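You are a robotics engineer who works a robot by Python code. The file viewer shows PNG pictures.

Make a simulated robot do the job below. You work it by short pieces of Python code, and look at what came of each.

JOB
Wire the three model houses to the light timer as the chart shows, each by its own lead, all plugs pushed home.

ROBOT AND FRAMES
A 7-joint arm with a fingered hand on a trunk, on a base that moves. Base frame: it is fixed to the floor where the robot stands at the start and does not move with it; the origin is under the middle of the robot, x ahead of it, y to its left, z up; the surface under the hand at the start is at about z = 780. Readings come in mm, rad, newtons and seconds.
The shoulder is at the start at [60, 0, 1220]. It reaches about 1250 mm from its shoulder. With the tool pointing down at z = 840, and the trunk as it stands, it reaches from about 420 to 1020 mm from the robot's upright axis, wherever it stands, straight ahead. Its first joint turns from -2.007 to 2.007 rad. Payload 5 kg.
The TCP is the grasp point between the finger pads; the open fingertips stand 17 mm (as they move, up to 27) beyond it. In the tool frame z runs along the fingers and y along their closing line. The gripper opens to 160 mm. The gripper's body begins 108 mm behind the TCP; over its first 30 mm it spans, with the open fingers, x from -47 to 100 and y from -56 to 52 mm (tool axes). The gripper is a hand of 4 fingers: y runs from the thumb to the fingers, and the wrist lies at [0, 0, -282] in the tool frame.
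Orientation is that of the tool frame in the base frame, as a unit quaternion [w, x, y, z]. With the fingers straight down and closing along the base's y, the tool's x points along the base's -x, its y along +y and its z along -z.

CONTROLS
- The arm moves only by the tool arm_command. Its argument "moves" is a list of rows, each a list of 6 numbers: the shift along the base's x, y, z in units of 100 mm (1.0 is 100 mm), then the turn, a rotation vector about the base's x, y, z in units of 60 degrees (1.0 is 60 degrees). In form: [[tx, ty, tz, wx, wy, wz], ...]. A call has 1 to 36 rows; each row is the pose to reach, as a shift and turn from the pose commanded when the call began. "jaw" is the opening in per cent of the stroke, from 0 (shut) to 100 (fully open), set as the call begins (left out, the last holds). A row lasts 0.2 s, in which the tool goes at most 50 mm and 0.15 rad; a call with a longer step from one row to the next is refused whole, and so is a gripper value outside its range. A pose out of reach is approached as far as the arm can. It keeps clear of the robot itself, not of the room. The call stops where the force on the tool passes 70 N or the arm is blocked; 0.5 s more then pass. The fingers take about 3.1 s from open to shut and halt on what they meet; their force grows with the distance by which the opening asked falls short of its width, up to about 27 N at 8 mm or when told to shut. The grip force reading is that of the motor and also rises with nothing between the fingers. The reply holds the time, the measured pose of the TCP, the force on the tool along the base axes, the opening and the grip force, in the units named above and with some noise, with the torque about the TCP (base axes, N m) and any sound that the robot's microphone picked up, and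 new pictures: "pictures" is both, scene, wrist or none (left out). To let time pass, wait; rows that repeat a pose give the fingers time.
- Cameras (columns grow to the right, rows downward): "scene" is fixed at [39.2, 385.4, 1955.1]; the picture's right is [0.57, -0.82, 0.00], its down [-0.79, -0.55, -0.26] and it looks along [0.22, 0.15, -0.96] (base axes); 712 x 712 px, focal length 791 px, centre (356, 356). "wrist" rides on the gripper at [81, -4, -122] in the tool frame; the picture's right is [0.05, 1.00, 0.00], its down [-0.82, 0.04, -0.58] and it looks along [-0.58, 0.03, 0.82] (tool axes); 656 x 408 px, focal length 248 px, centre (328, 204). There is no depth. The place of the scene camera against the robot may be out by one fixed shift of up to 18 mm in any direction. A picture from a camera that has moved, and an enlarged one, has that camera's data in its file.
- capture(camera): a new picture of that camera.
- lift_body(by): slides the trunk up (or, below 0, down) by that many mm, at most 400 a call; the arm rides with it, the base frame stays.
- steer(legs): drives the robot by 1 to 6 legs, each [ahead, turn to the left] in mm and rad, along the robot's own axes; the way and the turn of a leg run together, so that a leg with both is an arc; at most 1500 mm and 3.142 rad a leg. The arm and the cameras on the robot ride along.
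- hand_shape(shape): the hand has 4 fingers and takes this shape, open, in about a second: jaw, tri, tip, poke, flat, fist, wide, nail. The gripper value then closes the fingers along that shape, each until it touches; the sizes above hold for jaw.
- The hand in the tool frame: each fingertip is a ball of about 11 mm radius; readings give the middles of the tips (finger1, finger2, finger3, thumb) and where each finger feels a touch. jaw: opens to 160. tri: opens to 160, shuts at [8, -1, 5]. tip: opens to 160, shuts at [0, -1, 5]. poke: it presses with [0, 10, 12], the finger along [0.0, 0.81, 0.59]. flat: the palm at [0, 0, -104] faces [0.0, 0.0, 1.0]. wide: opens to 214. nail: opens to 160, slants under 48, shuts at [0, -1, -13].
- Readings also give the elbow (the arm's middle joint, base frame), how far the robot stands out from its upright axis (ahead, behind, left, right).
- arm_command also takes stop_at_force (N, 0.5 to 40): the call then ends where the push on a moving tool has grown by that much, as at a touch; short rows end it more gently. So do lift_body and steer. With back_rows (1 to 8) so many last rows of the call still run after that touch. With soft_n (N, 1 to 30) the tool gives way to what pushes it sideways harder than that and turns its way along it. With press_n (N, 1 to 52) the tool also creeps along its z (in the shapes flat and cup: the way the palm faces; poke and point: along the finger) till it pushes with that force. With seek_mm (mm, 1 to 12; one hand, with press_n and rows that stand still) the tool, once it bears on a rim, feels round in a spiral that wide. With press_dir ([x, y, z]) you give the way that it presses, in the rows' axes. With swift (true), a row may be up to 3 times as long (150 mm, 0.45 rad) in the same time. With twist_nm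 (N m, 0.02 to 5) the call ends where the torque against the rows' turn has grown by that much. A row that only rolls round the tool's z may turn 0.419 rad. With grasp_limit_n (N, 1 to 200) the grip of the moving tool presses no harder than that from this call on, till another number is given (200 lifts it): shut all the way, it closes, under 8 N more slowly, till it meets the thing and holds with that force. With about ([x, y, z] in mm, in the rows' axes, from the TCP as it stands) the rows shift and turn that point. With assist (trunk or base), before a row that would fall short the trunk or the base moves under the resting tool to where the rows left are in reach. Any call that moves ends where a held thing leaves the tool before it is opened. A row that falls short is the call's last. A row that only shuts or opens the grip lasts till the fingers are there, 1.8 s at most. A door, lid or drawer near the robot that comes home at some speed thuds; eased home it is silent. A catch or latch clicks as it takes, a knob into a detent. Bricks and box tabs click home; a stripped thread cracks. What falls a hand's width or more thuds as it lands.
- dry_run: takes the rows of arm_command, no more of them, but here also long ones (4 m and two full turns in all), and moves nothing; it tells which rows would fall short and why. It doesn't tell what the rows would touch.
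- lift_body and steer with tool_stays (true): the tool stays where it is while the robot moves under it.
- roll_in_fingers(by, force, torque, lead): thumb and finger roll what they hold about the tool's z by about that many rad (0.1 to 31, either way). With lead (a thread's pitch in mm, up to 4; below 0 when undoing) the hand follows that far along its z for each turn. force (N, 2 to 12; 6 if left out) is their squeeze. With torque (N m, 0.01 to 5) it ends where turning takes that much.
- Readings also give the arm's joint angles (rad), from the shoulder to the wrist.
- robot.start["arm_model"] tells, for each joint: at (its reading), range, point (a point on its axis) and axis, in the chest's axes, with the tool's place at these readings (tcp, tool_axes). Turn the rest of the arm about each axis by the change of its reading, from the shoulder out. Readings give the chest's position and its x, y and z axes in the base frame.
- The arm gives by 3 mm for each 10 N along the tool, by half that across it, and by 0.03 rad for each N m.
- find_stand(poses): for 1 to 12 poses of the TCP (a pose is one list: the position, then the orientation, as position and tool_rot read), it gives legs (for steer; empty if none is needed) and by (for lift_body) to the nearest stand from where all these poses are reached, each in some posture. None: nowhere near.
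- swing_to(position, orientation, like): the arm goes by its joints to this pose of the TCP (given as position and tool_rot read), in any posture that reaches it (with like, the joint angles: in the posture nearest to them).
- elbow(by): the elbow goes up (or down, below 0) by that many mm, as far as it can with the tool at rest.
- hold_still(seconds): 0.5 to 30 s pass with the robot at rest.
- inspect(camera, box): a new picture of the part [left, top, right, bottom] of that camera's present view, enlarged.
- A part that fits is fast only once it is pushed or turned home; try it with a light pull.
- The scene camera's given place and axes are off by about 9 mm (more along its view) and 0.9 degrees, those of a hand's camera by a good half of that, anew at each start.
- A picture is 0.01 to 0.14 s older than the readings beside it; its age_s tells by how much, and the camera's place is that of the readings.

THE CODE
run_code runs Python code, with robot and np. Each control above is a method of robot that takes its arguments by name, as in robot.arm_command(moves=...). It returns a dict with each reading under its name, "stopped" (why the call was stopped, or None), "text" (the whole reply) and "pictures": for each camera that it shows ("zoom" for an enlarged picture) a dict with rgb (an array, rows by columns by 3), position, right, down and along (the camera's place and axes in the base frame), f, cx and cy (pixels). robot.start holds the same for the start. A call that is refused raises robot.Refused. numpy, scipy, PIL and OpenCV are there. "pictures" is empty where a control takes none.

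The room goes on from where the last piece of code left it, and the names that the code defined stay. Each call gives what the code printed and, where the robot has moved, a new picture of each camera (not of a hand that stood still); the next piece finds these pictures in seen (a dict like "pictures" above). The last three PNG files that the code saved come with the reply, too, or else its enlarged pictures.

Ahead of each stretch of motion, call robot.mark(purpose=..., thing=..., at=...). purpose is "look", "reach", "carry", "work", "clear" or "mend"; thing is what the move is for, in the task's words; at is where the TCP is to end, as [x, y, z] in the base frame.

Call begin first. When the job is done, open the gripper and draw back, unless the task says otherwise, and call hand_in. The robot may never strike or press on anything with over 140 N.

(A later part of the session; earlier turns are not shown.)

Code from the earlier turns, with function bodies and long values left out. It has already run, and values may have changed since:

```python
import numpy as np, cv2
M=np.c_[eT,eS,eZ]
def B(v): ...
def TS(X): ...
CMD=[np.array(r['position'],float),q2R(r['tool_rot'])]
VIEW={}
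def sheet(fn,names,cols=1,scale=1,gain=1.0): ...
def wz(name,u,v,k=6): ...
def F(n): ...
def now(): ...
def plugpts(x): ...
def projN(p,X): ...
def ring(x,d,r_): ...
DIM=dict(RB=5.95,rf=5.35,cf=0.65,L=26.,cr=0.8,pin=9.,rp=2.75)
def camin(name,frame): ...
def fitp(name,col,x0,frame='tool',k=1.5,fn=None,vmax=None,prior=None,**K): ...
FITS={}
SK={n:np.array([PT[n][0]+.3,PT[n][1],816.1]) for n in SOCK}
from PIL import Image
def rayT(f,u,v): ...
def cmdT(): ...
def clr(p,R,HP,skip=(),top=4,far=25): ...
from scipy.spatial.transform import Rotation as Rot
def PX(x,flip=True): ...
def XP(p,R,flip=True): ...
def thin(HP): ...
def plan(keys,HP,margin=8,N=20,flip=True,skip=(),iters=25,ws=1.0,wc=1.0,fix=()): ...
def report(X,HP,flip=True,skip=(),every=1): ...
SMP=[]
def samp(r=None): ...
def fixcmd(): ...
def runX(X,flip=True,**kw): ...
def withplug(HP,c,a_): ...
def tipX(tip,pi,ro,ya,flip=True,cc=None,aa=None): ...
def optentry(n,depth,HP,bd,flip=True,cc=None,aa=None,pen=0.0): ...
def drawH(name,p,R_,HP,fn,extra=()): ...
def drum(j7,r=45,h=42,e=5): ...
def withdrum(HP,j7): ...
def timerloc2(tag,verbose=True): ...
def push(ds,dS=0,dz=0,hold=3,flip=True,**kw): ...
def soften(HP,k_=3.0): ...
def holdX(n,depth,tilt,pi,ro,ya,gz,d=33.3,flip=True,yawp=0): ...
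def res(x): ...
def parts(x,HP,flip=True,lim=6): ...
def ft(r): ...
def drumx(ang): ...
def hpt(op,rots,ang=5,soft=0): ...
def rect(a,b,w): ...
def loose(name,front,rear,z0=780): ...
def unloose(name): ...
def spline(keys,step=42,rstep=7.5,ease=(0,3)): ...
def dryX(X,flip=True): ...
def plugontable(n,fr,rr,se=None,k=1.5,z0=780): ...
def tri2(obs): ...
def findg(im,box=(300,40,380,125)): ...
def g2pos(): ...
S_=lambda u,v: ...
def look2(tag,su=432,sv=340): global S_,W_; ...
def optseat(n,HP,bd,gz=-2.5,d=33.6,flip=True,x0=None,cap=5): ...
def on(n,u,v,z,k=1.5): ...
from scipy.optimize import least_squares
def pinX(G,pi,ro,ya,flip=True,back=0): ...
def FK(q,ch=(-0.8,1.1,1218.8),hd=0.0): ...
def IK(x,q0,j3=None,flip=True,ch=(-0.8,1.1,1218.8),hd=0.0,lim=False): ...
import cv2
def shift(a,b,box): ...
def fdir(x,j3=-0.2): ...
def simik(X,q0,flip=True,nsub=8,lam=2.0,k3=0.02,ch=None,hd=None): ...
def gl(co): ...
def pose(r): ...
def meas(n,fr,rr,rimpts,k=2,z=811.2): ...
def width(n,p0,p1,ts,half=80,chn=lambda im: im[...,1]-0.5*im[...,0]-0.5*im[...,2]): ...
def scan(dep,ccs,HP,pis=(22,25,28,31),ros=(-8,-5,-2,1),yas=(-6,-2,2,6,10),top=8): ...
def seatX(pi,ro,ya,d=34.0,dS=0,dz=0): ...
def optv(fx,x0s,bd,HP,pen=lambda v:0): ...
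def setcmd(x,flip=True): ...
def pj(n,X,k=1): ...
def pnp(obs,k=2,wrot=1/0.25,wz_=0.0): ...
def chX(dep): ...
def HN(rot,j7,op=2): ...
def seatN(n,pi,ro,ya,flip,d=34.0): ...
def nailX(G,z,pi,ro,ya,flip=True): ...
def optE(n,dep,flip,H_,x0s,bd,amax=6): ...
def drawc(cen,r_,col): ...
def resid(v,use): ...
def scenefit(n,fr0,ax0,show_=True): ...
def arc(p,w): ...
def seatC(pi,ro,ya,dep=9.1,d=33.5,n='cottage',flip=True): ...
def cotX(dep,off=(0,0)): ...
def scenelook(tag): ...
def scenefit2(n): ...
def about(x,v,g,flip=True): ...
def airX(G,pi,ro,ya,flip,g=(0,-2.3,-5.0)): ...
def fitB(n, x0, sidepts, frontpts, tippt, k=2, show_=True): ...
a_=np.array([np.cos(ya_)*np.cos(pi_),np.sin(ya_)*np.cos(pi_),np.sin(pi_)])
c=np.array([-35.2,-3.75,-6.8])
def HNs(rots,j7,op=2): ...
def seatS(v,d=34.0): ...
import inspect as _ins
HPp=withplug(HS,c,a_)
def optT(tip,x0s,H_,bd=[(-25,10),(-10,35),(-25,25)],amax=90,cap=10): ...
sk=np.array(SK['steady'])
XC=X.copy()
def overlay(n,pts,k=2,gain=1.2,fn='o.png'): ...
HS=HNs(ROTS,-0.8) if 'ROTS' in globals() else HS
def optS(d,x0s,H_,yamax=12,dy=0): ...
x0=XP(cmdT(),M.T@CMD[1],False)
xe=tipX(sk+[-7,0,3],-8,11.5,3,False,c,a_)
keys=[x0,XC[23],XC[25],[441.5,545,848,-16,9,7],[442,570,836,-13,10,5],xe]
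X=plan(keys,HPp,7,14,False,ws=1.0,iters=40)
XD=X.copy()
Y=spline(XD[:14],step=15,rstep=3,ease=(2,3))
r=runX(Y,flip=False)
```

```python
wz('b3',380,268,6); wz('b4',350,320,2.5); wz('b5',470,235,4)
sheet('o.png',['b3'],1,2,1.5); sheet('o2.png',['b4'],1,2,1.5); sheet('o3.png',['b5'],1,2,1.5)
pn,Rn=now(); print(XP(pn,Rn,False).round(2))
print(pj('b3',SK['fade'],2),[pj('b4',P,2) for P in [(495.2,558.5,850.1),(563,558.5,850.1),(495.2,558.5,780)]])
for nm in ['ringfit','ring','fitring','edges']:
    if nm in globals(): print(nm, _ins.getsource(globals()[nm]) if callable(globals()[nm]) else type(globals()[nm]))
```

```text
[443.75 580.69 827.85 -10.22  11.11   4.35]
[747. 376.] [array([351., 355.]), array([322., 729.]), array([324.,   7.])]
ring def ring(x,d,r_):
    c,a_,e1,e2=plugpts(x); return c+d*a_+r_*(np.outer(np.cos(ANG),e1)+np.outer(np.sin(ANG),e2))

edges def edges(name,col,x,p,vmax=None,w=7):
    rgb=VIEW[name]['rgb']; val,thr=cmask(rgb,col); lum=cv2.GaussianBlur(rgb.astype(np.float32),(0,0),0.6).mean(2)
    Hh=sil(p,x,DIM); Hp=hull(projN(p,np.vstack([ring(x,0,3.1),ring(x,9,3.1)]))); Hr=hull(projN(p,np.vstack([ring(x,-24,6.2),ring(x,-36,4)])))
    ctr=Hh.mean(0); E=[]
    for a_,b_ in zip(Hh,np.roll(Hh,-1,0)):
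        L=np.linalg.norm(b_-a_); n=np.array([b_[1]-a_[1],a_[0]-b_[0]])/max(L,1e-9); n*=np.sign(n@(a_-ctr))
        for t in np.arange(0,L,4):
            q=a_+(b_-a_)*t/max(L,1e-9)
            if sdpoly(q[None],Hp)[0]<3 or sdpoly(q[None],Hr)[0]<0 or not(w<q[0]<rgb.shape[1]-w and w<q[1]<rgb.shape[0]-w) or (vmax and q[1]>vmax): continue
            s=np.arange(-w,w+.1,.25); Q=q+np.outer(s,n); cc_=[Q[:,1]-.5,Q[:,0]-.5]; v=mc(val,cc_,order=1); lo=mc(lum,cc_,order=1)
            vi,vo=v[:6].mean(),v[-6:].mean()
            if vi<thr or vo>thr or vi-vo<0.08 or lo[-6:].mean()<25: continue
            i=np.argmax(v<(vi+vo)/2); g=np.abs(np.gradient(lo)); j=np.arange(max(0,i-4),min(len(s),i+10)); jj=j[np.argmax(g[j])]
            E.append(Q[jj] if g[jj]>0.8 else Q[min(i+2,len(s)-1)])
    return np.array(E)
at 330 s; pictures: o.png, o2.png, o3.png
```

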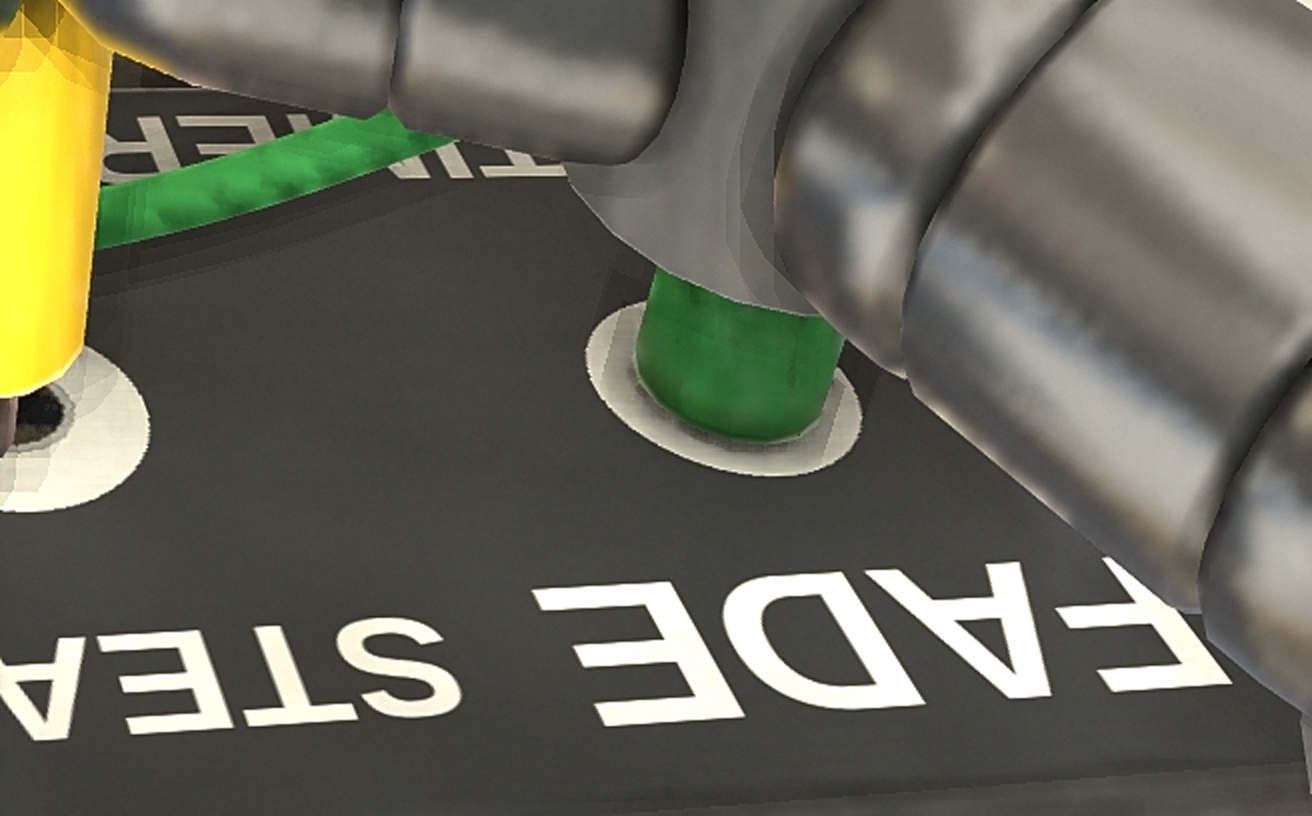

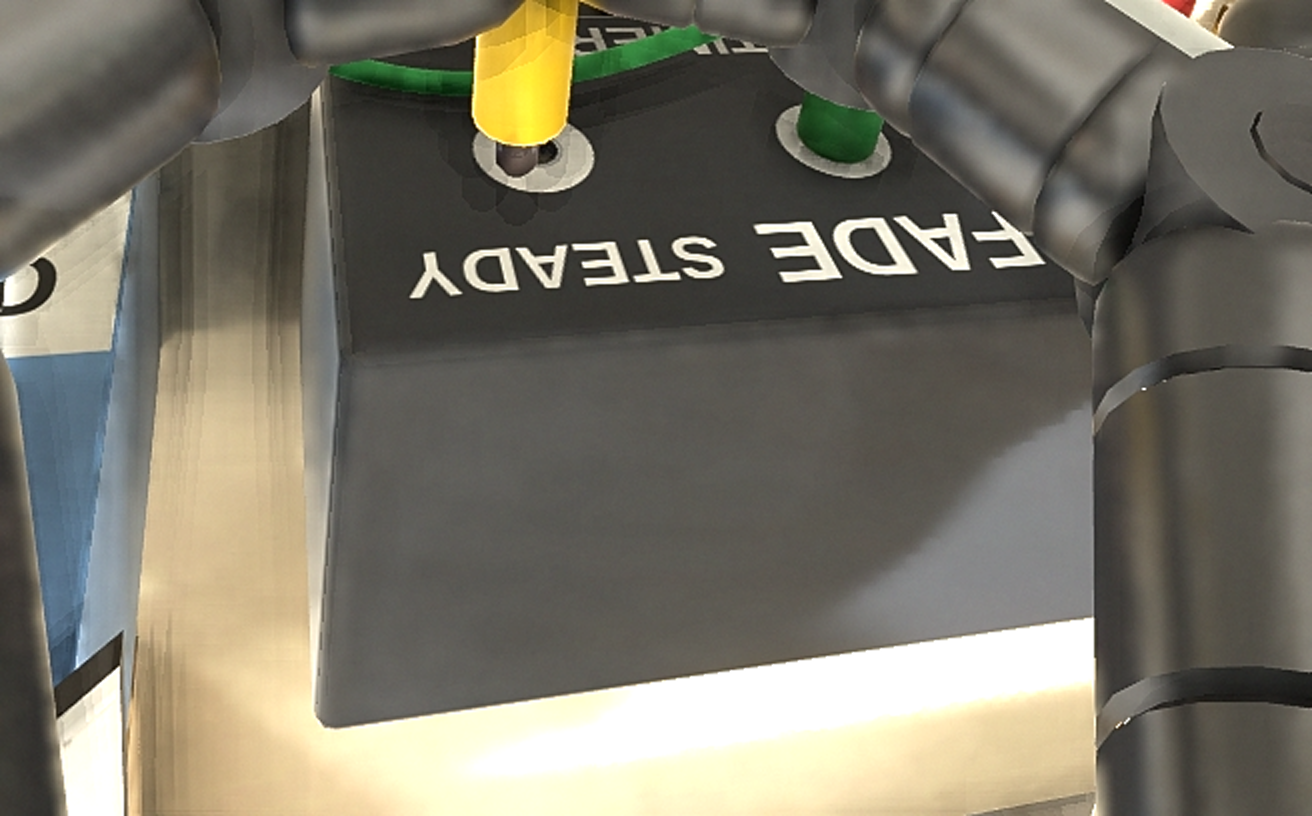

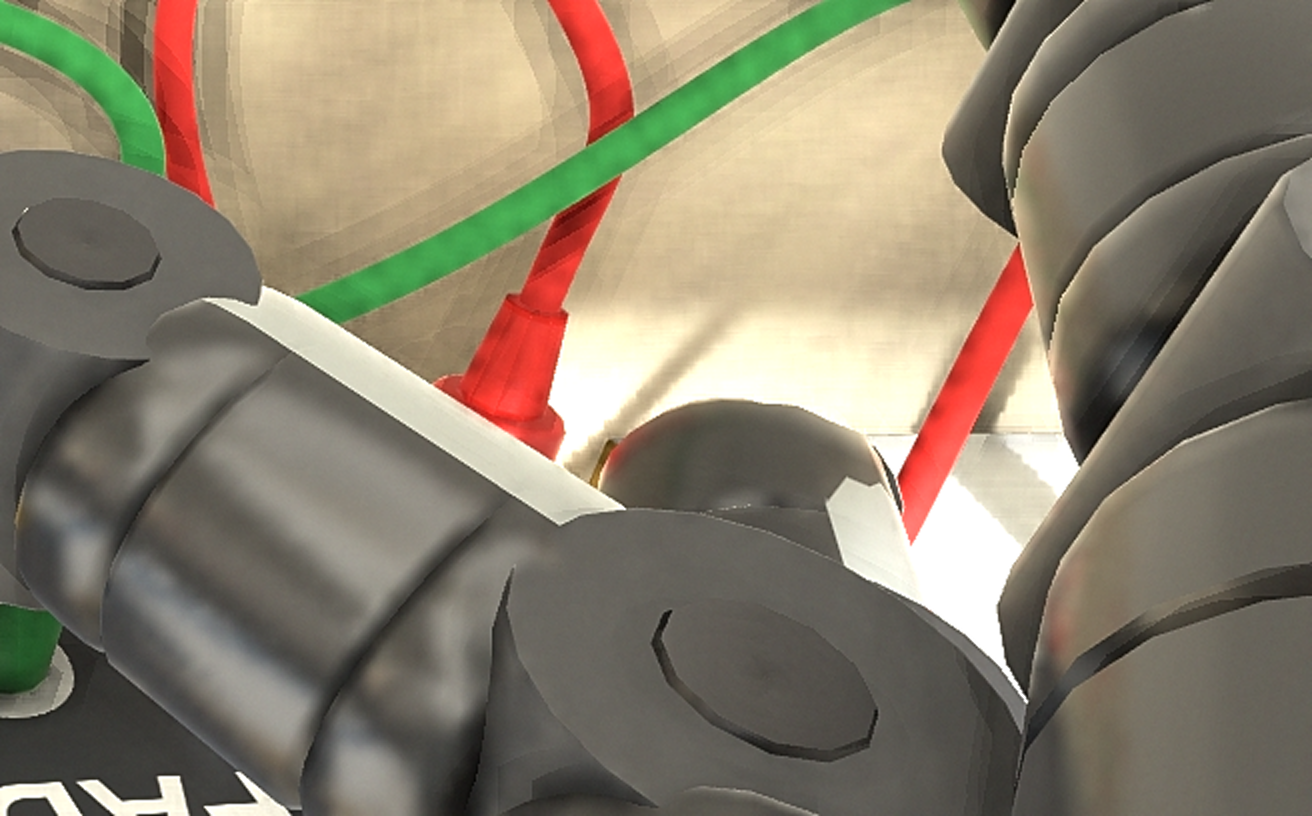

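```python
from scipy.ndimage import map_coordinates as _mc
def ringedges(n,ctr,ab,thr=0.35):
    rgb=VIEW[n]['rgb'].astype(float); lum=cv2.GaussianBlur(rgb.mean(2),(0,0),0.7); E=[]
    for t in np.arange(0,2*np.pi,0.06):
        s=np.arange(0.8,1.25,0.004); 
        Q=np.array(ctr)/2+np.outer(s,(np.cos(t)*np.array(ab[0])+np.sin(t)*np.array(ab[1]))/2)
        if (Q<1).any() or (Q[:,0]>654).any() or (Q[:,1]>406).any(): continue
        cc=[Q[:,1]-.5,Q[:,0]-.5]; L=_mc(lum,cc,order=1); ch=np.array([_mc(rgb[...,k],cc,order=1) for k in range(3)])
        sat=(ch.max(0)-ch.min(0))/(ch.max(0)+1)
        li,lo=L[:8].mean(),L[-8:].mean()
        if li<1.8*lo or sat[:8].mean()>0.25 or sat[-8:].mean()>0.3 or lo>65: continue
        i=np.argmax(L<(li+lo)/2); E.append(Q[i])
    return np.array(E)
def fitrings(obs,R0=None,wrot=1/0.15):
    def res(v):
        dR=Rot.from_rotvec(np.radians(v[3:6])).as_matrix(); out=[]
        for n,E,C in obs:
            f=F(n)
            for u,w in E:
                o,d=rayT(f,u,w); o2=pn+v[:3]+dR@(o-pn); d2=dR@d; P=o2+d2*(C[0]-o2[0])/d2[0]
                out.append((np.hypot(P[1]-C[1],P[2]-C[2])-v[6])/0.1)
        return np.r_[out,v[3:6]*wrot,0 if R0 is None else (v[6]-R0)/0.01]
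    s_=least_squares(res,np.r_[np.zeros(6),9],loss='soft_l1'); sd=np.sqrt(np.diag(np.linalg.inv(s_.jac.T@s_.jac)))
    print('d',s_.x.round(2),'sd',sd.round(2),'rms',(np.sqrt(np.mean(s_.fun**2))*0.1).round(3),'tcp',(pn+s_.x[:3]).round(2)); return s_.x
E1=ringedges('b1',(648,657),[(146,12),(0,92)]); E2=ringedges('b3',(724,386),[(138,30),(0,84)]); print(len(E1),len(E2))
dv=fitrings([('b1',E1,SK['steady']),('b3',E2,SK['fade'])])
dR=Rot.from_rotvec(np.radians(dv[3:6])).as_matrix()
pt=pn+dv[:3]; Rt=dR@Rn
print('true',XP(pt,Rt,False).round(2),'cmd',XP(cmdT(),M.T@CMD[1],False).round(2))
tip=pt+Rt@(c+9.15*a_); print('tip-sock',(tip-sk).round(2))
# where the model puts the pin in the picture
print(pj('b1',pn+Rn@(c+9.15*a_),2),pj('b1',pn+Rn@(c+6.5*a_),2),pj('b1',pn+Rn@c,2))
```

```text
74 70
d [-1.01  1.28  0.43  0.1   0.05 -0.08  8.6 ] sd [0.16 0.07 0.22 0.11 0.12 0.1  0.01] rms 0.032 tcp [442.74 581.97 828.28]
true [442.74 581.97 828.28 -10.26  11.21   4.26] cmd [443.36 582.22 827.35 -10.1   11.1    4.18]
tip-sock [-7.35 -6.03 10.87]
[595. 677.] [599. 641.] [609. 552.]
at 330 s; pictures: none, as the robot has not moved
```

```python
f=F('b1'); print(TS(f['tp']),pn, f['f'],f['cx'],f['cy'])
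print(DIM)
```

```text
[443.75 580.69 827.85] [443.75 580.69 827.85] 1481.6 339.9 -58.4
{'RB': np.float64(5.984948752752745), 'rf': np.float64(5.967995824642115), 'cf': 0.65, 'L': np.float64(26.086451133806307), 'cr': 0.8, 'pin': np.float64(9.15031198833518), 'rp': np.float64(2.6509050501151035)}
at 330 s; pictures: none, as the robot has not moved
```

```python
xm=np.r_[c,np.arctan2(a_[1],a_[0]),np.arcsin(a_[2])]
p=camin('b1','tool'); print(p['position'].round(2))
def drawp(name,x,fn,k=2,gain=1.6):
    p=camin(name,'tool')
    im=cv2.resize(np.clip(VIEW[name]['rgb']*gain,0,255).astype(np.uint8),None,fx=k,fy=k,interpolation=cv2.INTER_CUBIC)
    for d,r_ in((0,5.35),(-0.65,5.98),(-25.5,5.6),(9.15,1.7),(8.2,2.65)): cv2.polylines(im,[np.round((projN(p,ring(x,d,r_))*k-.5)*8).astype(np.int32)],True,(0,255,255),1,cv2.LINE_AA,3)
    Image.fromarray(im[300:780,400:850]).resize((900,960),Image.BICUBIC).save(fn)
drawp('b1',xm,'o.png')
c2,a2_,x2=fitp('b1','yellow',xm,k=2,fn=None,tip=(608,690))
drawp('b1',x2,'o2.png')
print([k for k in FITS][-12:])
for k in list(FITS)[-8:]: print(k,FITS[k][1][:3].round(2),np.degrees(FITS[k][1][3:]).round(1))
```

```text
[  83.27   -6.06 -113.3 ]
b1 front [-35.63, -3.32, -6.96] yaw -178.9 pitch -6.7 tip [-44.57, -3.48, -8.01] d35 [-0.9, -2.7, -2.9] n 73 cost 7.3 k [-0.66 -0.06] sd [0.36, 0.03, 0.3] [0.14 0.54]
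['n5', 's1', 'v6', 'w2', 'x3', 'y3', 'n4', 'n7', 'r3', 'r4', 'r6', 'b1']
x3 [30.5   0.24 23.11] [ 0.8 25.2]
y3 [31.    0.32 22.55] [ 1.  23.2]
n4 [31.98 12.87 -4.91] [27.  -2.2]
n7 [37.58 -7.68 -5.  ] [-8.4 -1.6]
r3 [-35.25  -3.1   19.8 ] [177.2  14.9]
r4 [-34.17  -1.95   0.9 ] [177.8  10.5]
r6 [-35.82  -3.75  -5.81] [182.4   0.2]
b1 [-35.63  -3.32  -6.96] [-178.9   -6.7]
at 330 s; pictures: o.png, o2.png
```

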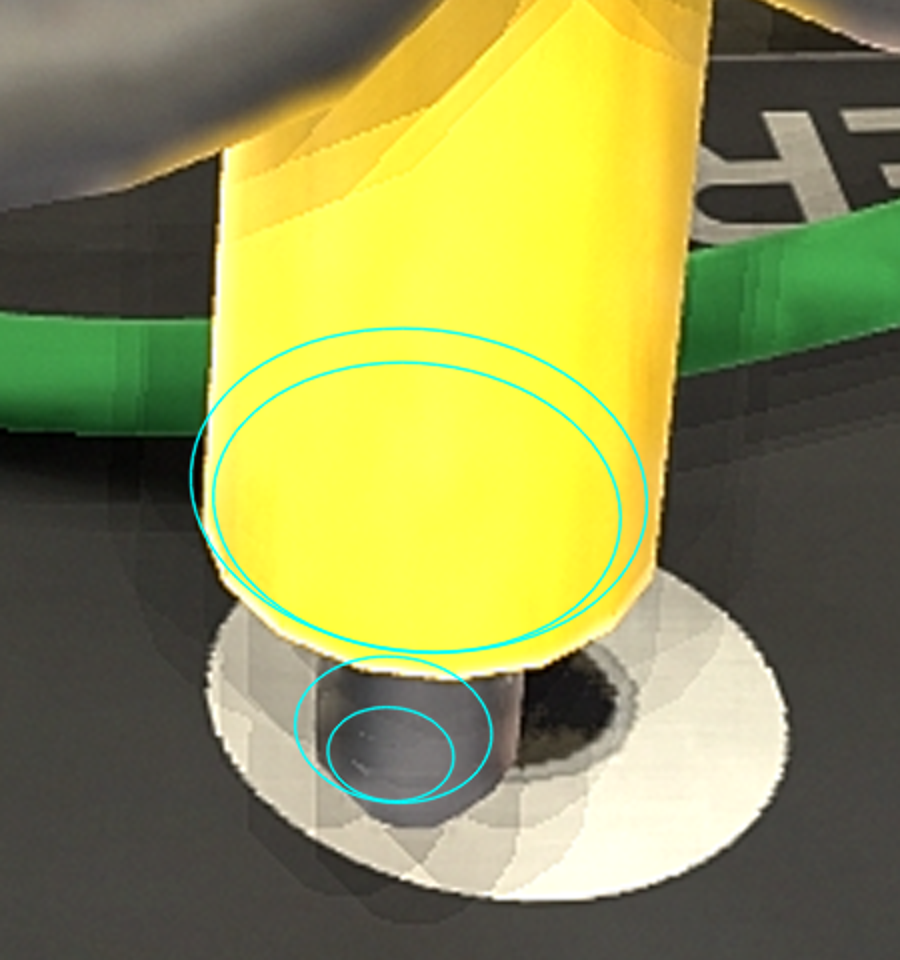

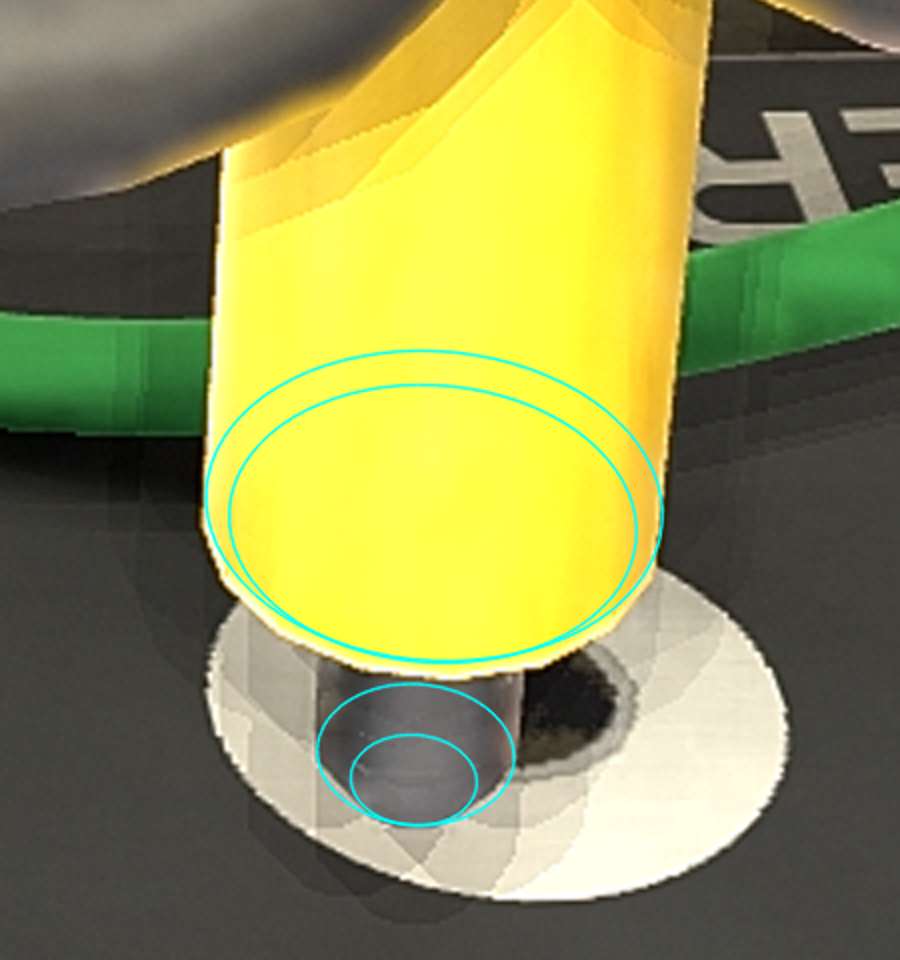

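```python
c=np.array([-35.6,-3.3,-7.0]); a_=plugpts(np.r_[c,np.radians(181.4),np.radians(-5.0)])[1]; print(a_, c+9.15*a_)
setcmd(XP(pt,Rt,False),False)
x0=XP(cmdT(),M.T@CMD[1],False)
xe=tipX(sk+[-3,0,0.5],-5,12.3,3,False,c,a_); xm_=tipX(sk+[-5.5,-1.5,5.5],-7.5,12,3.6,False,c,a_)
Y=spline([x0,xm_,xe],step=4,rstep=1.5,ease=(0,1)); HPp=withplug(HS,c,a_)
for x in Y: print(x.round(1),parts(x,HS,False,5))
r=runX(np.vstack([Y,Y[-1],Y[-1]]),flip=False,stop_at_force=3)
if 'mean force' in r: ft(r)
wz('c1',326,252,6); wz('c3',380,268,6); wz('c5',470,235,4)
sheet('o.png',['c1'],1,2,1.5); sheet('o2.png',['c3','c5'],2,1,1.5)
pn,Rn=now(); print(XP(pn,Rn,False).round(2),pj('c1',sk,2),pj('c3',SK['fade'],2))
```

```text
[-1.   -0.02 -0.09] [-44.71  -3.52  -7.8 ]
[443.2 584.1 825.2  -9.2  11.6   4. ] []
[443.8 586.1 822.   -8.   11.9   3.7] [(3.26, 'f3', 'p_flicker'), (3.71, 'palm', 'cotroof')]
[444.8 587.7 818.7  -6.8  12.1   3.4] [(1.39, 'f3', 'p_flicker'), (2.16, 'palm', 'cotroof'), (3.94, 'f3', 's_flicker')]
[446.1 588.8 815.3  -5.6  12.2   3.1] [(-0.31, 'f3', 'p_flicker'), (0.46, 'palm', 'cotroof'), (2.25, 'f3', 's_flicker')]
[446.8 589.3 813.6  -5.   12.3   3. ] [(-1.04, 'f3', 'p_flicker'), (-0.42, 'palm', 'cotroof'), (1.57, 'f3', 's_flicker')]
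t 331.1 TS [450.05 588.1  811.8 ] F [ 0.09 -0.04  0.8 ] tq [0.01, 0.02, 0.02] open 0.0 ff 5.2 stop None
    {'mean force': [0.72, 0.31, -0.01], 'fingertips': [[30.2, 100.4, 2.6], [-0.1, 7.4, -11.2], [-30.5, 100.8, 2.1], [-0.4, -13.4, -13.0]], 'touch': [None, [-3.5, 0.1, -4.3], None, [-4.3, -3.2, -4.7]], 'joint angles': [0.223, 1.016, 0.536, 1.798, -0.637, 0.394, -0.304], 'elbow': [320.7, 390.1, 1452.6], "joints allow a turn about the tool's z of": [4.712, -3.142]}
F [ 0.78  0.03 -0.01] tq [0.01 0.02 0.02] heard None ff 5.2 touch [None, [-3.5, 0.1, -4.3], None, [-4.3, -3.2, -4.7]]
[448.09 588.54 813.08  -4.8   12.36   2.99] [617. 658.] [745. 395.]
at 331 s; pictures: scene, wrist, o.png, o2.png
```

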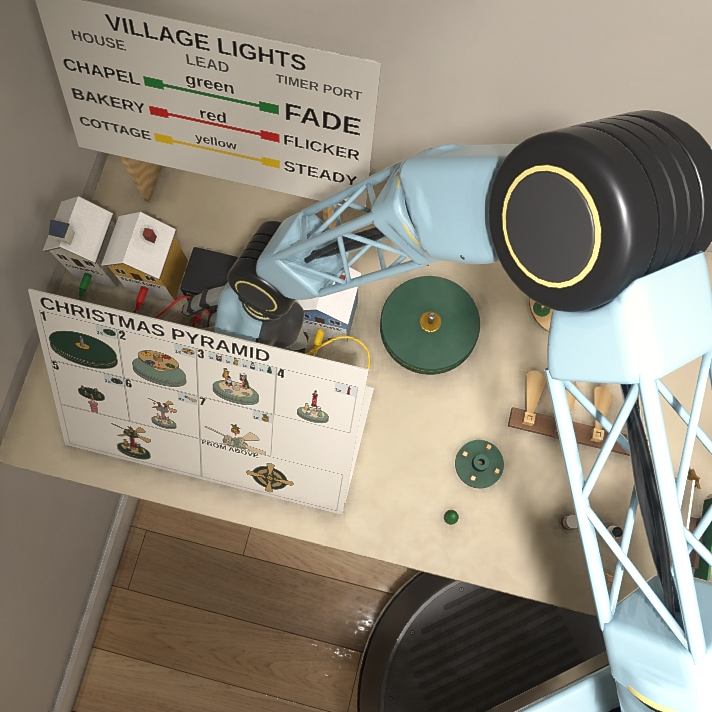

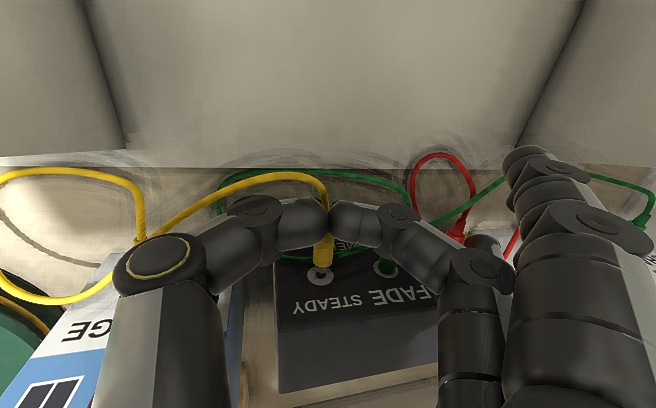

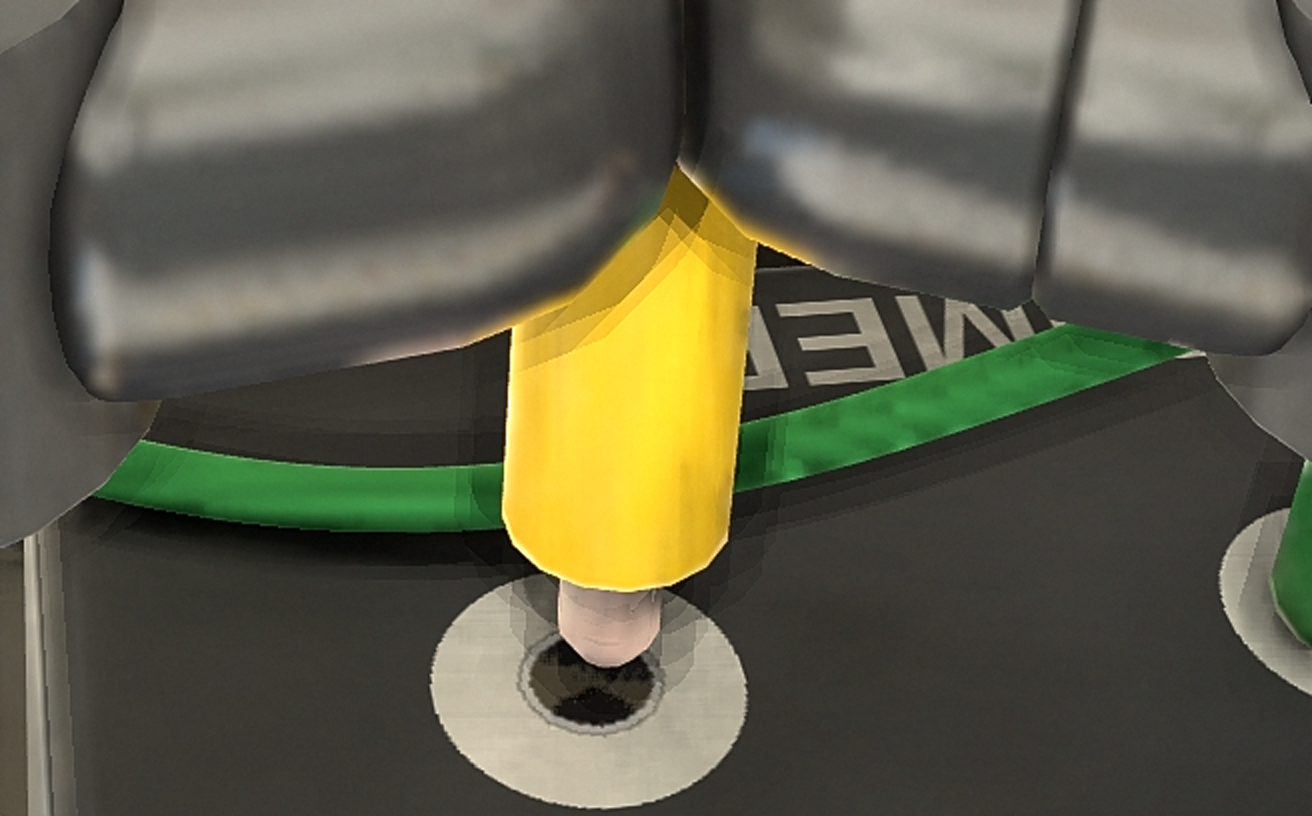

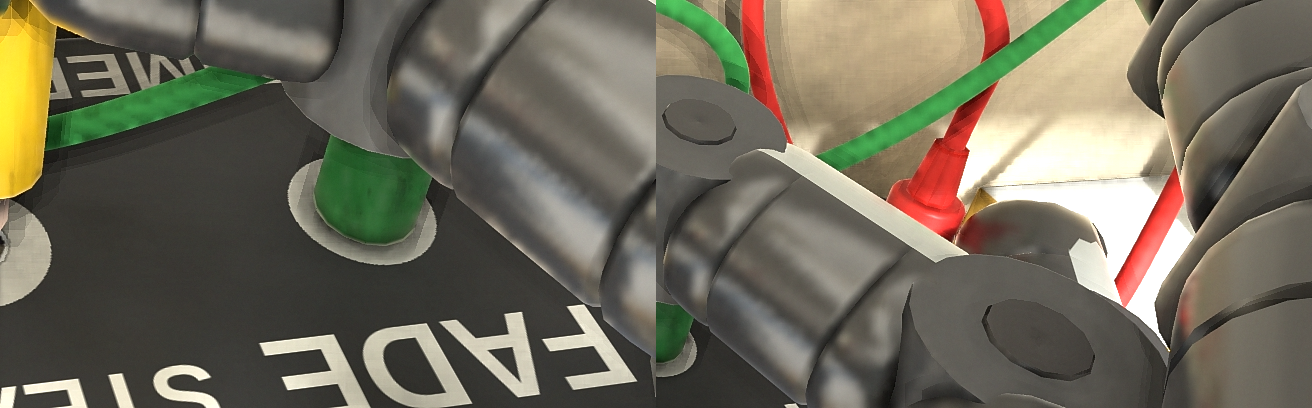

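```python
E1=ringedges('c1',(589,691),[(158,8),(0,117)]); E2=ringedges('c3',(724,422),[(148,28),(0,102)]); print(len(E1),len(E2))
dv=fitrings([('c1',E1,SK['steady']),('c3',E2,SK['fade'])],R0=8.6)
dR=Rot.from_rotvec(np.radians(dv[3:6])).as_matrix()
pt=pn+dv[:3]; Rt=dR@Rn
print('true',XP(pt,Rt,False).round(2),'cmd',XP(cmdT(),M.T@CMD[1],False).round(2))
tip=pt+Rt@(c+9.15*a_); print('tip-sock',(tip-sk).round(2),'dir',(Rt@a_).round(3))
print(pj('c1',pn+Rn@(c+9.15*a_),2))
for d,pi in [(44.5,-4.5),(43,-2.5),(41,0),(38,2.5),(35,4),(32,4.5),(30,4.5)]:
  for ya in (3,5,7):
    x=seatS((pi,12.6,ya),d); print(d,x.round(1),parts(x,HS,False,5))
```

```text
69 70
d [-0.72  1.73 -0.89 -0.    0.05 -0.08  8.6 ] sd [0.12 0.06 0.14 0.09 0.13 0.1  0.01] rms 0.031 tcp [447.36 590.26 812.19]
true [447.36 590.26 812.19  -4.85  12.36   2.9 ] cmd [446.82 589.29 813.57  -5.    12.3    3.  ]
tip-sock [-2.47  0.86 -0.77] dir [ 1.    0.03 -0.  ]
[606. 639.]
44.5 [450.2 590.6 812.4  -4.5  12.6   3. ] [(-0.85, 'palm', 'cotroof'), (-0.51, 'f3', 'p_flicker'), (3.02, 'f3', 's_flicker')]
44.5 [450.1 590.5 812.4  -4.5  12.6   5. ] [(0.04, 'f3', 'p_flicker'), (0.32, 'palm', 'cotroof'), (2.57, 'f3', 's_flicker')]
44.5 [450.  590.5 812.4  -4.5  12.6   7. ] [(0.63, 'f3', 'p_flicker'), (1.2, 'palm', 'cotroof'), (2.9, 'f3', 's_flicker')]
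43 [451.8 590.6 812.4  -2.5  12.6   3. ] [(0.05, 'f3', 'p_flicker'), (0.06, 'palm', 'cotroof'), (4.36, 'f3', 's_flicker'), (4.46, 'f3', 'timer')]
43 [451.7 590.6 812.4  -2.5  12.6   5. ] [(0.61, 'f3', 'p_flicker'), (0.91, 'palm', 'cotroof'), (3.51, 'f3', 's_flicker')]
43 [451.6 590.5 812.4  -2.5  12.6   7. ] [(1.08, 'f3', 'p_flicker'), (1.85, 'palm', 'cotroof'), (3.48, 'f3', 's_flicker')]
41 [454.  590.6 812.4   0.   12.6   3. ] [(0.8, 'f3', 'p_flicker'), (0.97, 'palm', 'cotroof'), (3.3, 'f3', 'timer')]
41 [453.9 590.6 812.4   0.   12.6   5. ] [(1.33, 'f3', 'p_flicker'), (1.61, 'palm', 'cotroof')]
41 [453.8 590.6 812.4   0.   12.6   7. ] [(1.81, 'f3', 'p_flicker'), (2.38, 'palm', 'cotroof'), (4.44, 'f3', 's_flicker')]
38 [457.2 590.6 812.4   2.5  12.6   3. ] [(1.02, 'f3', 'timer'), (1.64, 'f3', 'p_flicker'), (1.75, 'palm', 'cotroof')]
38 [457.1 590.6 812.4   2.5  12.6   5. ] [(2.13, 'f3', 'p_flicker'), (2.57, 'palm', 'cotroof'), (3.9, 'f3', 'timer')]
38 [457.  590.6 812.4   2.5  12.6   7. ] [(2.57, 'f3', 'p_flicker'), (2.77, 'palm', 'cotroof')]
35 [460.3 590.6 812.4   4.   12.6   3. ] [(-1.44, 'f3', 'timer'), (2.15, 'palm', 'cotroof'), (2.18, 'f3', 'p_flicker')]
35 [460.2 590.6 812.4   4.   12.6   5. ] [(1.41, 'f3', 'timer'), (2.65, 'f3', 'p_flicker'), (2.69, 'palm', 'cotroof')]
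35 [460.1 590.6 812.4   4.   12.6   7. ] [(2.95, 'palm', 'cotroof'), (3.07, 'f3', 'p_flicker'), (4.31, 'f3', 'timer')]
32 [463.4 590.6 812.4   4.5  12.6   3. ] [(-4.18, 'f3', 'timer'), (2.28, 'palm', 'cotroof'), (2.37, 'f3', 'p_flicker')]
32 [463.3 590.6 812.4   4.5  12.6   5. ] [(-1.37, 'f3', 'timer'), (2.34, 'palm', 'cotroof'), (2.83, 'f3', 'p_flicker')]
32 [463.1 590.6 812.4   4.5  12.6   7. ] [(1.5, 'f3', 'timer'), (3.0, 'palm', 'cotroof'), (3.24, 'f3', 'p_flicker')]
30 [465.4 590.6 812.4   4.5  12.6   3. ] [(-6.1, 'f3', 'timer'), (1.76, 'palm', 'cotroof'), (2.37, 'f3', 'p_flicker')]
30 [465.3 590.6 812.4   4.5  12.6   5. ] [(-3.32, 'f3', 'timer'), (2.34, 'palm', 'cotroof'), (2.83, 'f3', 'p_flicker')]
30 [465.1 590.6 812.4   4.5  12.6   7. ] [(-0.47, 'f3', 'timer'), (2.66, 'palm', 'cotroof'), (3.24, 'f3', 'p_flicker')]
at 331 s; pictures: none, as the robot has not moved
```

```python
setcmd(XP(pt,Rt,False),False)
gq=c-35.3*a_; print(gq)
def stX(d,v):
    R_=PX(np.r_[0,0,0,v],False)[1]; return np.r_[sk+[-d,0,0]-R_@gq,v]
robot.mark(purpose='work',thing='push the yellow plug home in STEADY',at=[float(v) for v in B(stX(33,(4,12.6,6.5))[:3])])
Y=[tipX(sk+[-1.2,0.15,0.1],-4.8,12.4,2.7,False,c,a_),tipX(sk+[0.3,0,0.1],-4.6,12.5,2.6,False,c,a_),stX(42.5,(-3.5,12.5,3.0)),stX(41,(-2,12.6,3.6)),stX(39.5,(-0.5,12.6,4.2)),stX(38,(1,12.6,4.8))]
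for x in Y: print(x.round(1),parts(x,HS,False,3))
r=runX(Y+[Y[-1]]*2,flip=False,stop_at_force=14)
if 'mean force' in r: ft(r)
wz('d1',326,252,6); wz('d5',470,235,4)
sheet('o.png',['d1'],1,2,1.5)
pn,Rn=now(); print(XP(pn,Rn,False).round(2),pj('d1',sk,2))
```

```text
[-0.44 -2.44 -3.92]
[448.6 589.7 813.   -4.8  12.4   2.7] [(-1.06, 'f3', 'p_flicker'), (-0.85, 'palm', 'cotroof'), (2.14, 'f3', 's_flicker')]
[450.2 589.7 812.9  -4.6  12.5   2.6] [(-1.15, 'palm', 'cotroof'), (-1.05, 'f3', 'p_flicker'), (2.82, 'f3', 's_flicker')]
[451.8 590.6 812.8  -3.5  12.5   3. ] [(-0.02, 'f3', 'p_flicker'), (0.18, 'palm', 'cotroof')]
[453.4 590.6 812.8  -2.   12.6   3.6] [(0.68, 'f3', 'p_flicker'), (0.76, 'palm', 'cotroof')]
[455.  590.6 812.8  -0.5  12.6   4.2] [(1.28, 'f3', 'p_flicker'), (1.41, 'palm', 'cotroof')]
[456.6 590.6 812.8   1.   12.6   4.8] [(1.9, 'f3', 'p_flicker'), (1.99, 'palm', 'cotroof')]
t 332.9 TS [454.89 589.58 812.9 ] F [-3.17 -0.19 -0.4 ] tq [0.0, 0.06, 0.0] open 0.0 ff 4.7 stop None
    {'mean force': [-3.16, -0.99, -1.51], 'fingertips': [[30.2, 100.4, 2.6], [-0.1, 7.4, -11.2], [-30.5, 100.8, 2.1], [-0.4, -13.4, -13.0]], 'touch': [None, [-2.4, -0.6, -3.5], None, [-4.5, -5.3, -2.2]], 'joint angles': [0.129, 0.963, 0.426, 1.834, -0.688, 0.3, -0.23], 'elbow': [282.6, 402.7, 1475.3], "joints allow a turn about the tool's z of": [4.887, -3.142]}
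F [-3.31  0.19 -1.51] tq [0.   0.06 0.  ] heard None ff 4.7 touch [None, [-2.4, -0.6, -3.5], None, [-4.5, -5.3, -2.2]]
[454.34 589.88 813.32   0.67  12.37   4.82] [580. 524.]
at 333 s; pictures: scene, wrist, o.png
```

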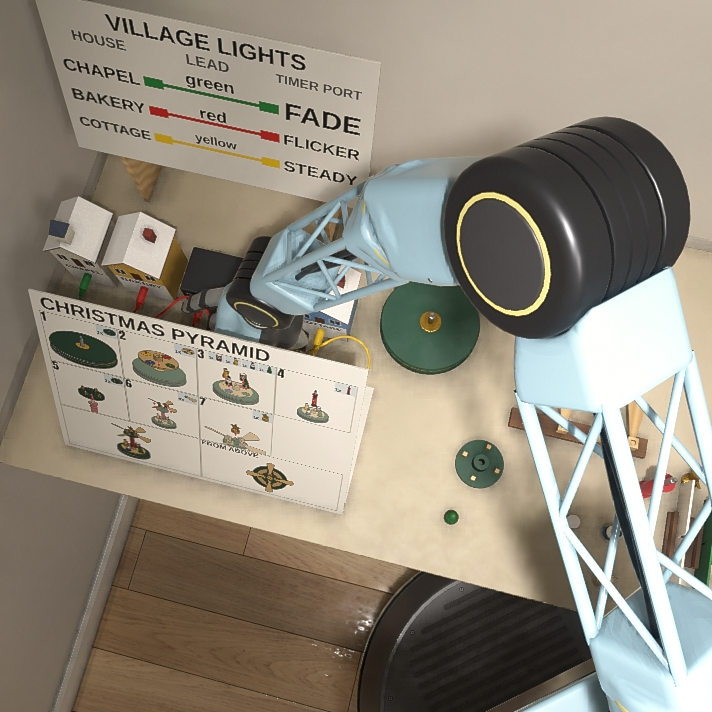

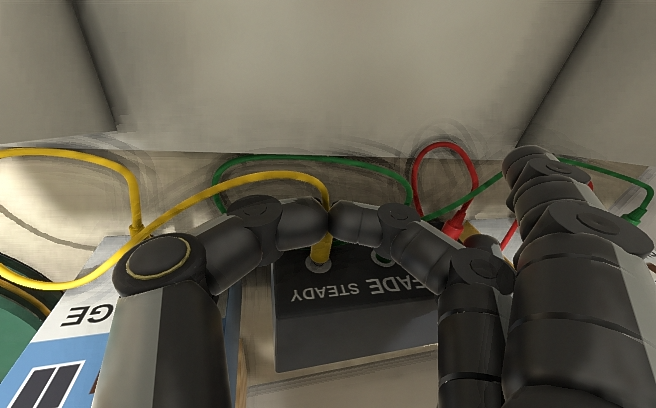

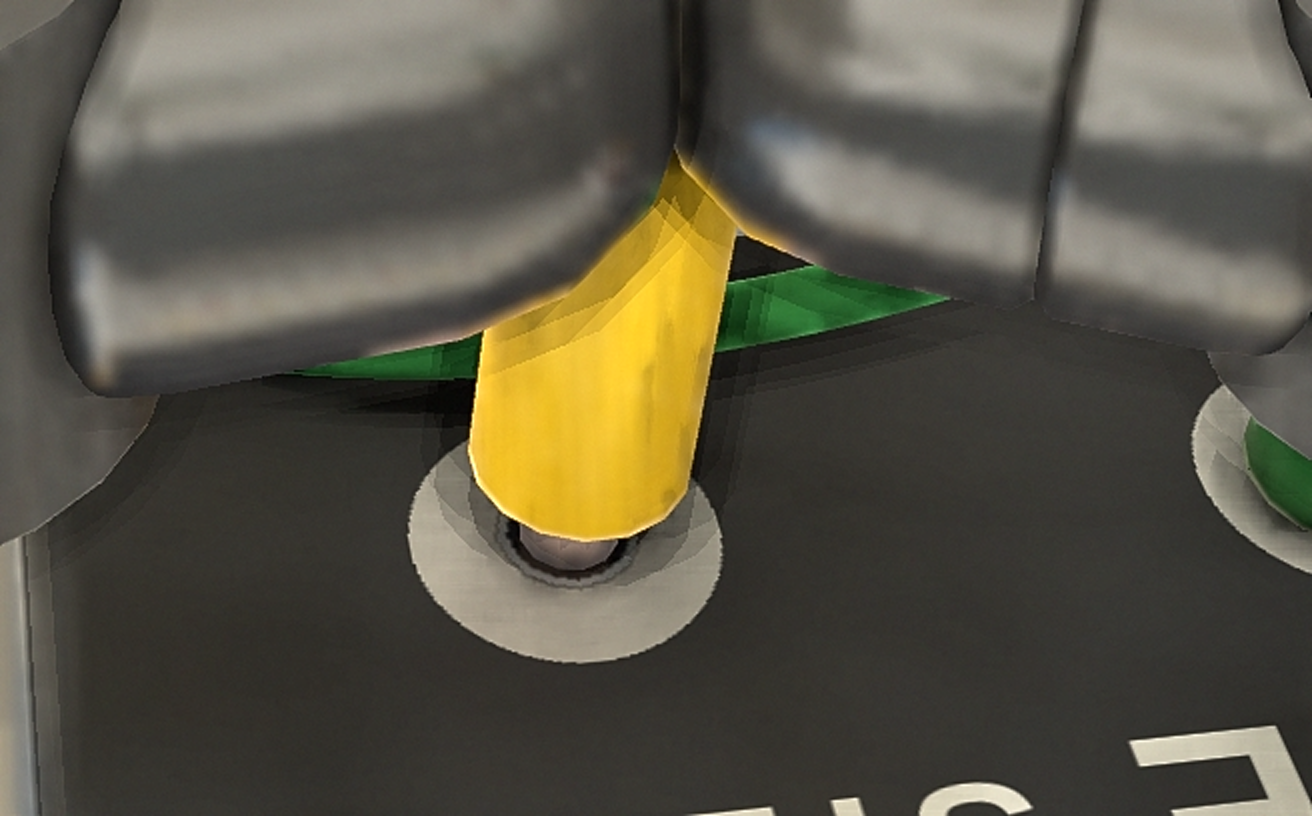

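```python
Y=[stX(36.5,(2,12.6,5.3)),stX(35,(2.8,12.6,5.7)),stX(33.5,(3.3,12.6,6.0)),stX(32,(3.6,12.6,6.3)),stX(30.5,(3.8,12.6,6.5)),stX(29.5,(3.8,12.6,6.5))]
for x in Y: x[2]-=0.4
for x in Y: print(x.round(1),parts(x,HS,False,3))
r=runX(Y+[Y[-1]]*2,flip=False,stop_at_force=14)
if 'mean force' in r: ft(r)
print(r['text'][-700:])
wz('e1',326,252,6); wz('e5',470,235,4)
sheet('o.png',['e1'],1,2,1.5)
pn,Rn=now(); print(XP(pn,Rn,False).round(2),pj('e1',sk,2))
```

```text
[458.1 590.6 812.4   2.   12.6   5.3] [(2.03, 'f3', 'p_flicker'), (2.05, 'palm', 'cotroof')]
[459.6 590.6 812.4   2.8  12.6   5.7] [(2.32, 'palm', 'cotroof'), (2.38, 'f3', 'p_flicker'), (2.49, 'f3', 'timer')]
[461.1 590.6 812.4   3.3  12.6   6. ] [(1.59, 'f3', 'timer'), (2.5, 'palm', 'cotroof'), (2.61, 'f3', 'p_flicker')]
[462.6 590.6 812.4   3.6  12.6   6.3] [(0.64, 'f3', 'timer'), (2.64, 'palm', 'cotroof'), (2.77, 'f3', 'p_flicker')]
[464.2 590.6 812.4   3.8  12.6   6.5] [(-0.49, 'f3', 'timer'), (2.63, 'palm', 'cotroof'), (2.88, 'f3', 'p_flicker')]
[465.2 590.6 812.4   3.8  12.6   6.5] [(-1.48, 'f3', 'timer'), (2.24, 'palm', 'cotroof'), (2.88, 'f3', 'p_flicker')]
t 334.7 TS [461.13 588.28 811.  ] F [-8.17 -0.97 -1.8 ] tq [-0.0, 0.02, -0.03] open 0.0 ff 4.9 stop None
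    {'mean force': [-7.25, -3.7, -1.49], 'fingertips': [[30.2, 100.4, 2.6], [-0.1, 7.4, -11.2], [-30.5, 100.8, 2.1], [-0.8, -14.7, -12.0]], 'touch': [None, [-3.3, -0.8, -4.3], None, [-6.5, -6.0, -2.9]], 'joint angles': [0.079, 0.946, 0.361, 1.85, -0.717, 0.244, -0.202], 'elbow': [262.4, 411.4, 1481.0], "joints allow a turn about the tool's z of": [4.887, -3.142], 'heard': 'snap'}
F [-8.09 -0.89 -1.49] tq [-0.    0.02 -0.03] heard snap ff 4.9 touch [None, [-3.3, -0.8, -4.3], None, [-6.5, -6.0, -2.9]]
force: [-7.3, -3.8, -1.8]
mean force: [-7.25, -3.7, -1.49]
torque: [-0.01, 0.02, -0.03]
opening: 0.0
finger_force: 4.9
shape: nail
fingertips: [[30.2, 100.4, 2.6], [-0.1, 7.4, -11.2], [-30.5, 100.8, 2.1], [-0.8, -14.7, -12.0]]
touch: [-, [-3.3, -0.8, -4.3], -, [-6.5, -6.0, -2.9]]
joint angles: [0.079, 0.946, 0.361, 1.85, -0.717, 0.244, -0.202]
elbow: [262.4, 411.4, 1481.0]
joints allow a turn about the tool's z of: [4.887, -3.142]
trunk travel left (down, up): [-576.0, 414.0]
robot x, y, heading: [-1.8, 1.3, 1.039]
stands out: [823.0, 310.0, 377.0, 350.0]
chest position: [-0.5, 1.1, 1221.4]
chest axes: [[0.5089, 0.8608, 0.0001], [-0.8608, 0.5089, -0.0003], [-0.0004, 0.0001, 1.0]]
heard: snap
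[460.93 588.84 813.65   3.52  12.71   6.4 ] [596. 413.]
at 335 s; pictures: scene, wrist, o.png
```

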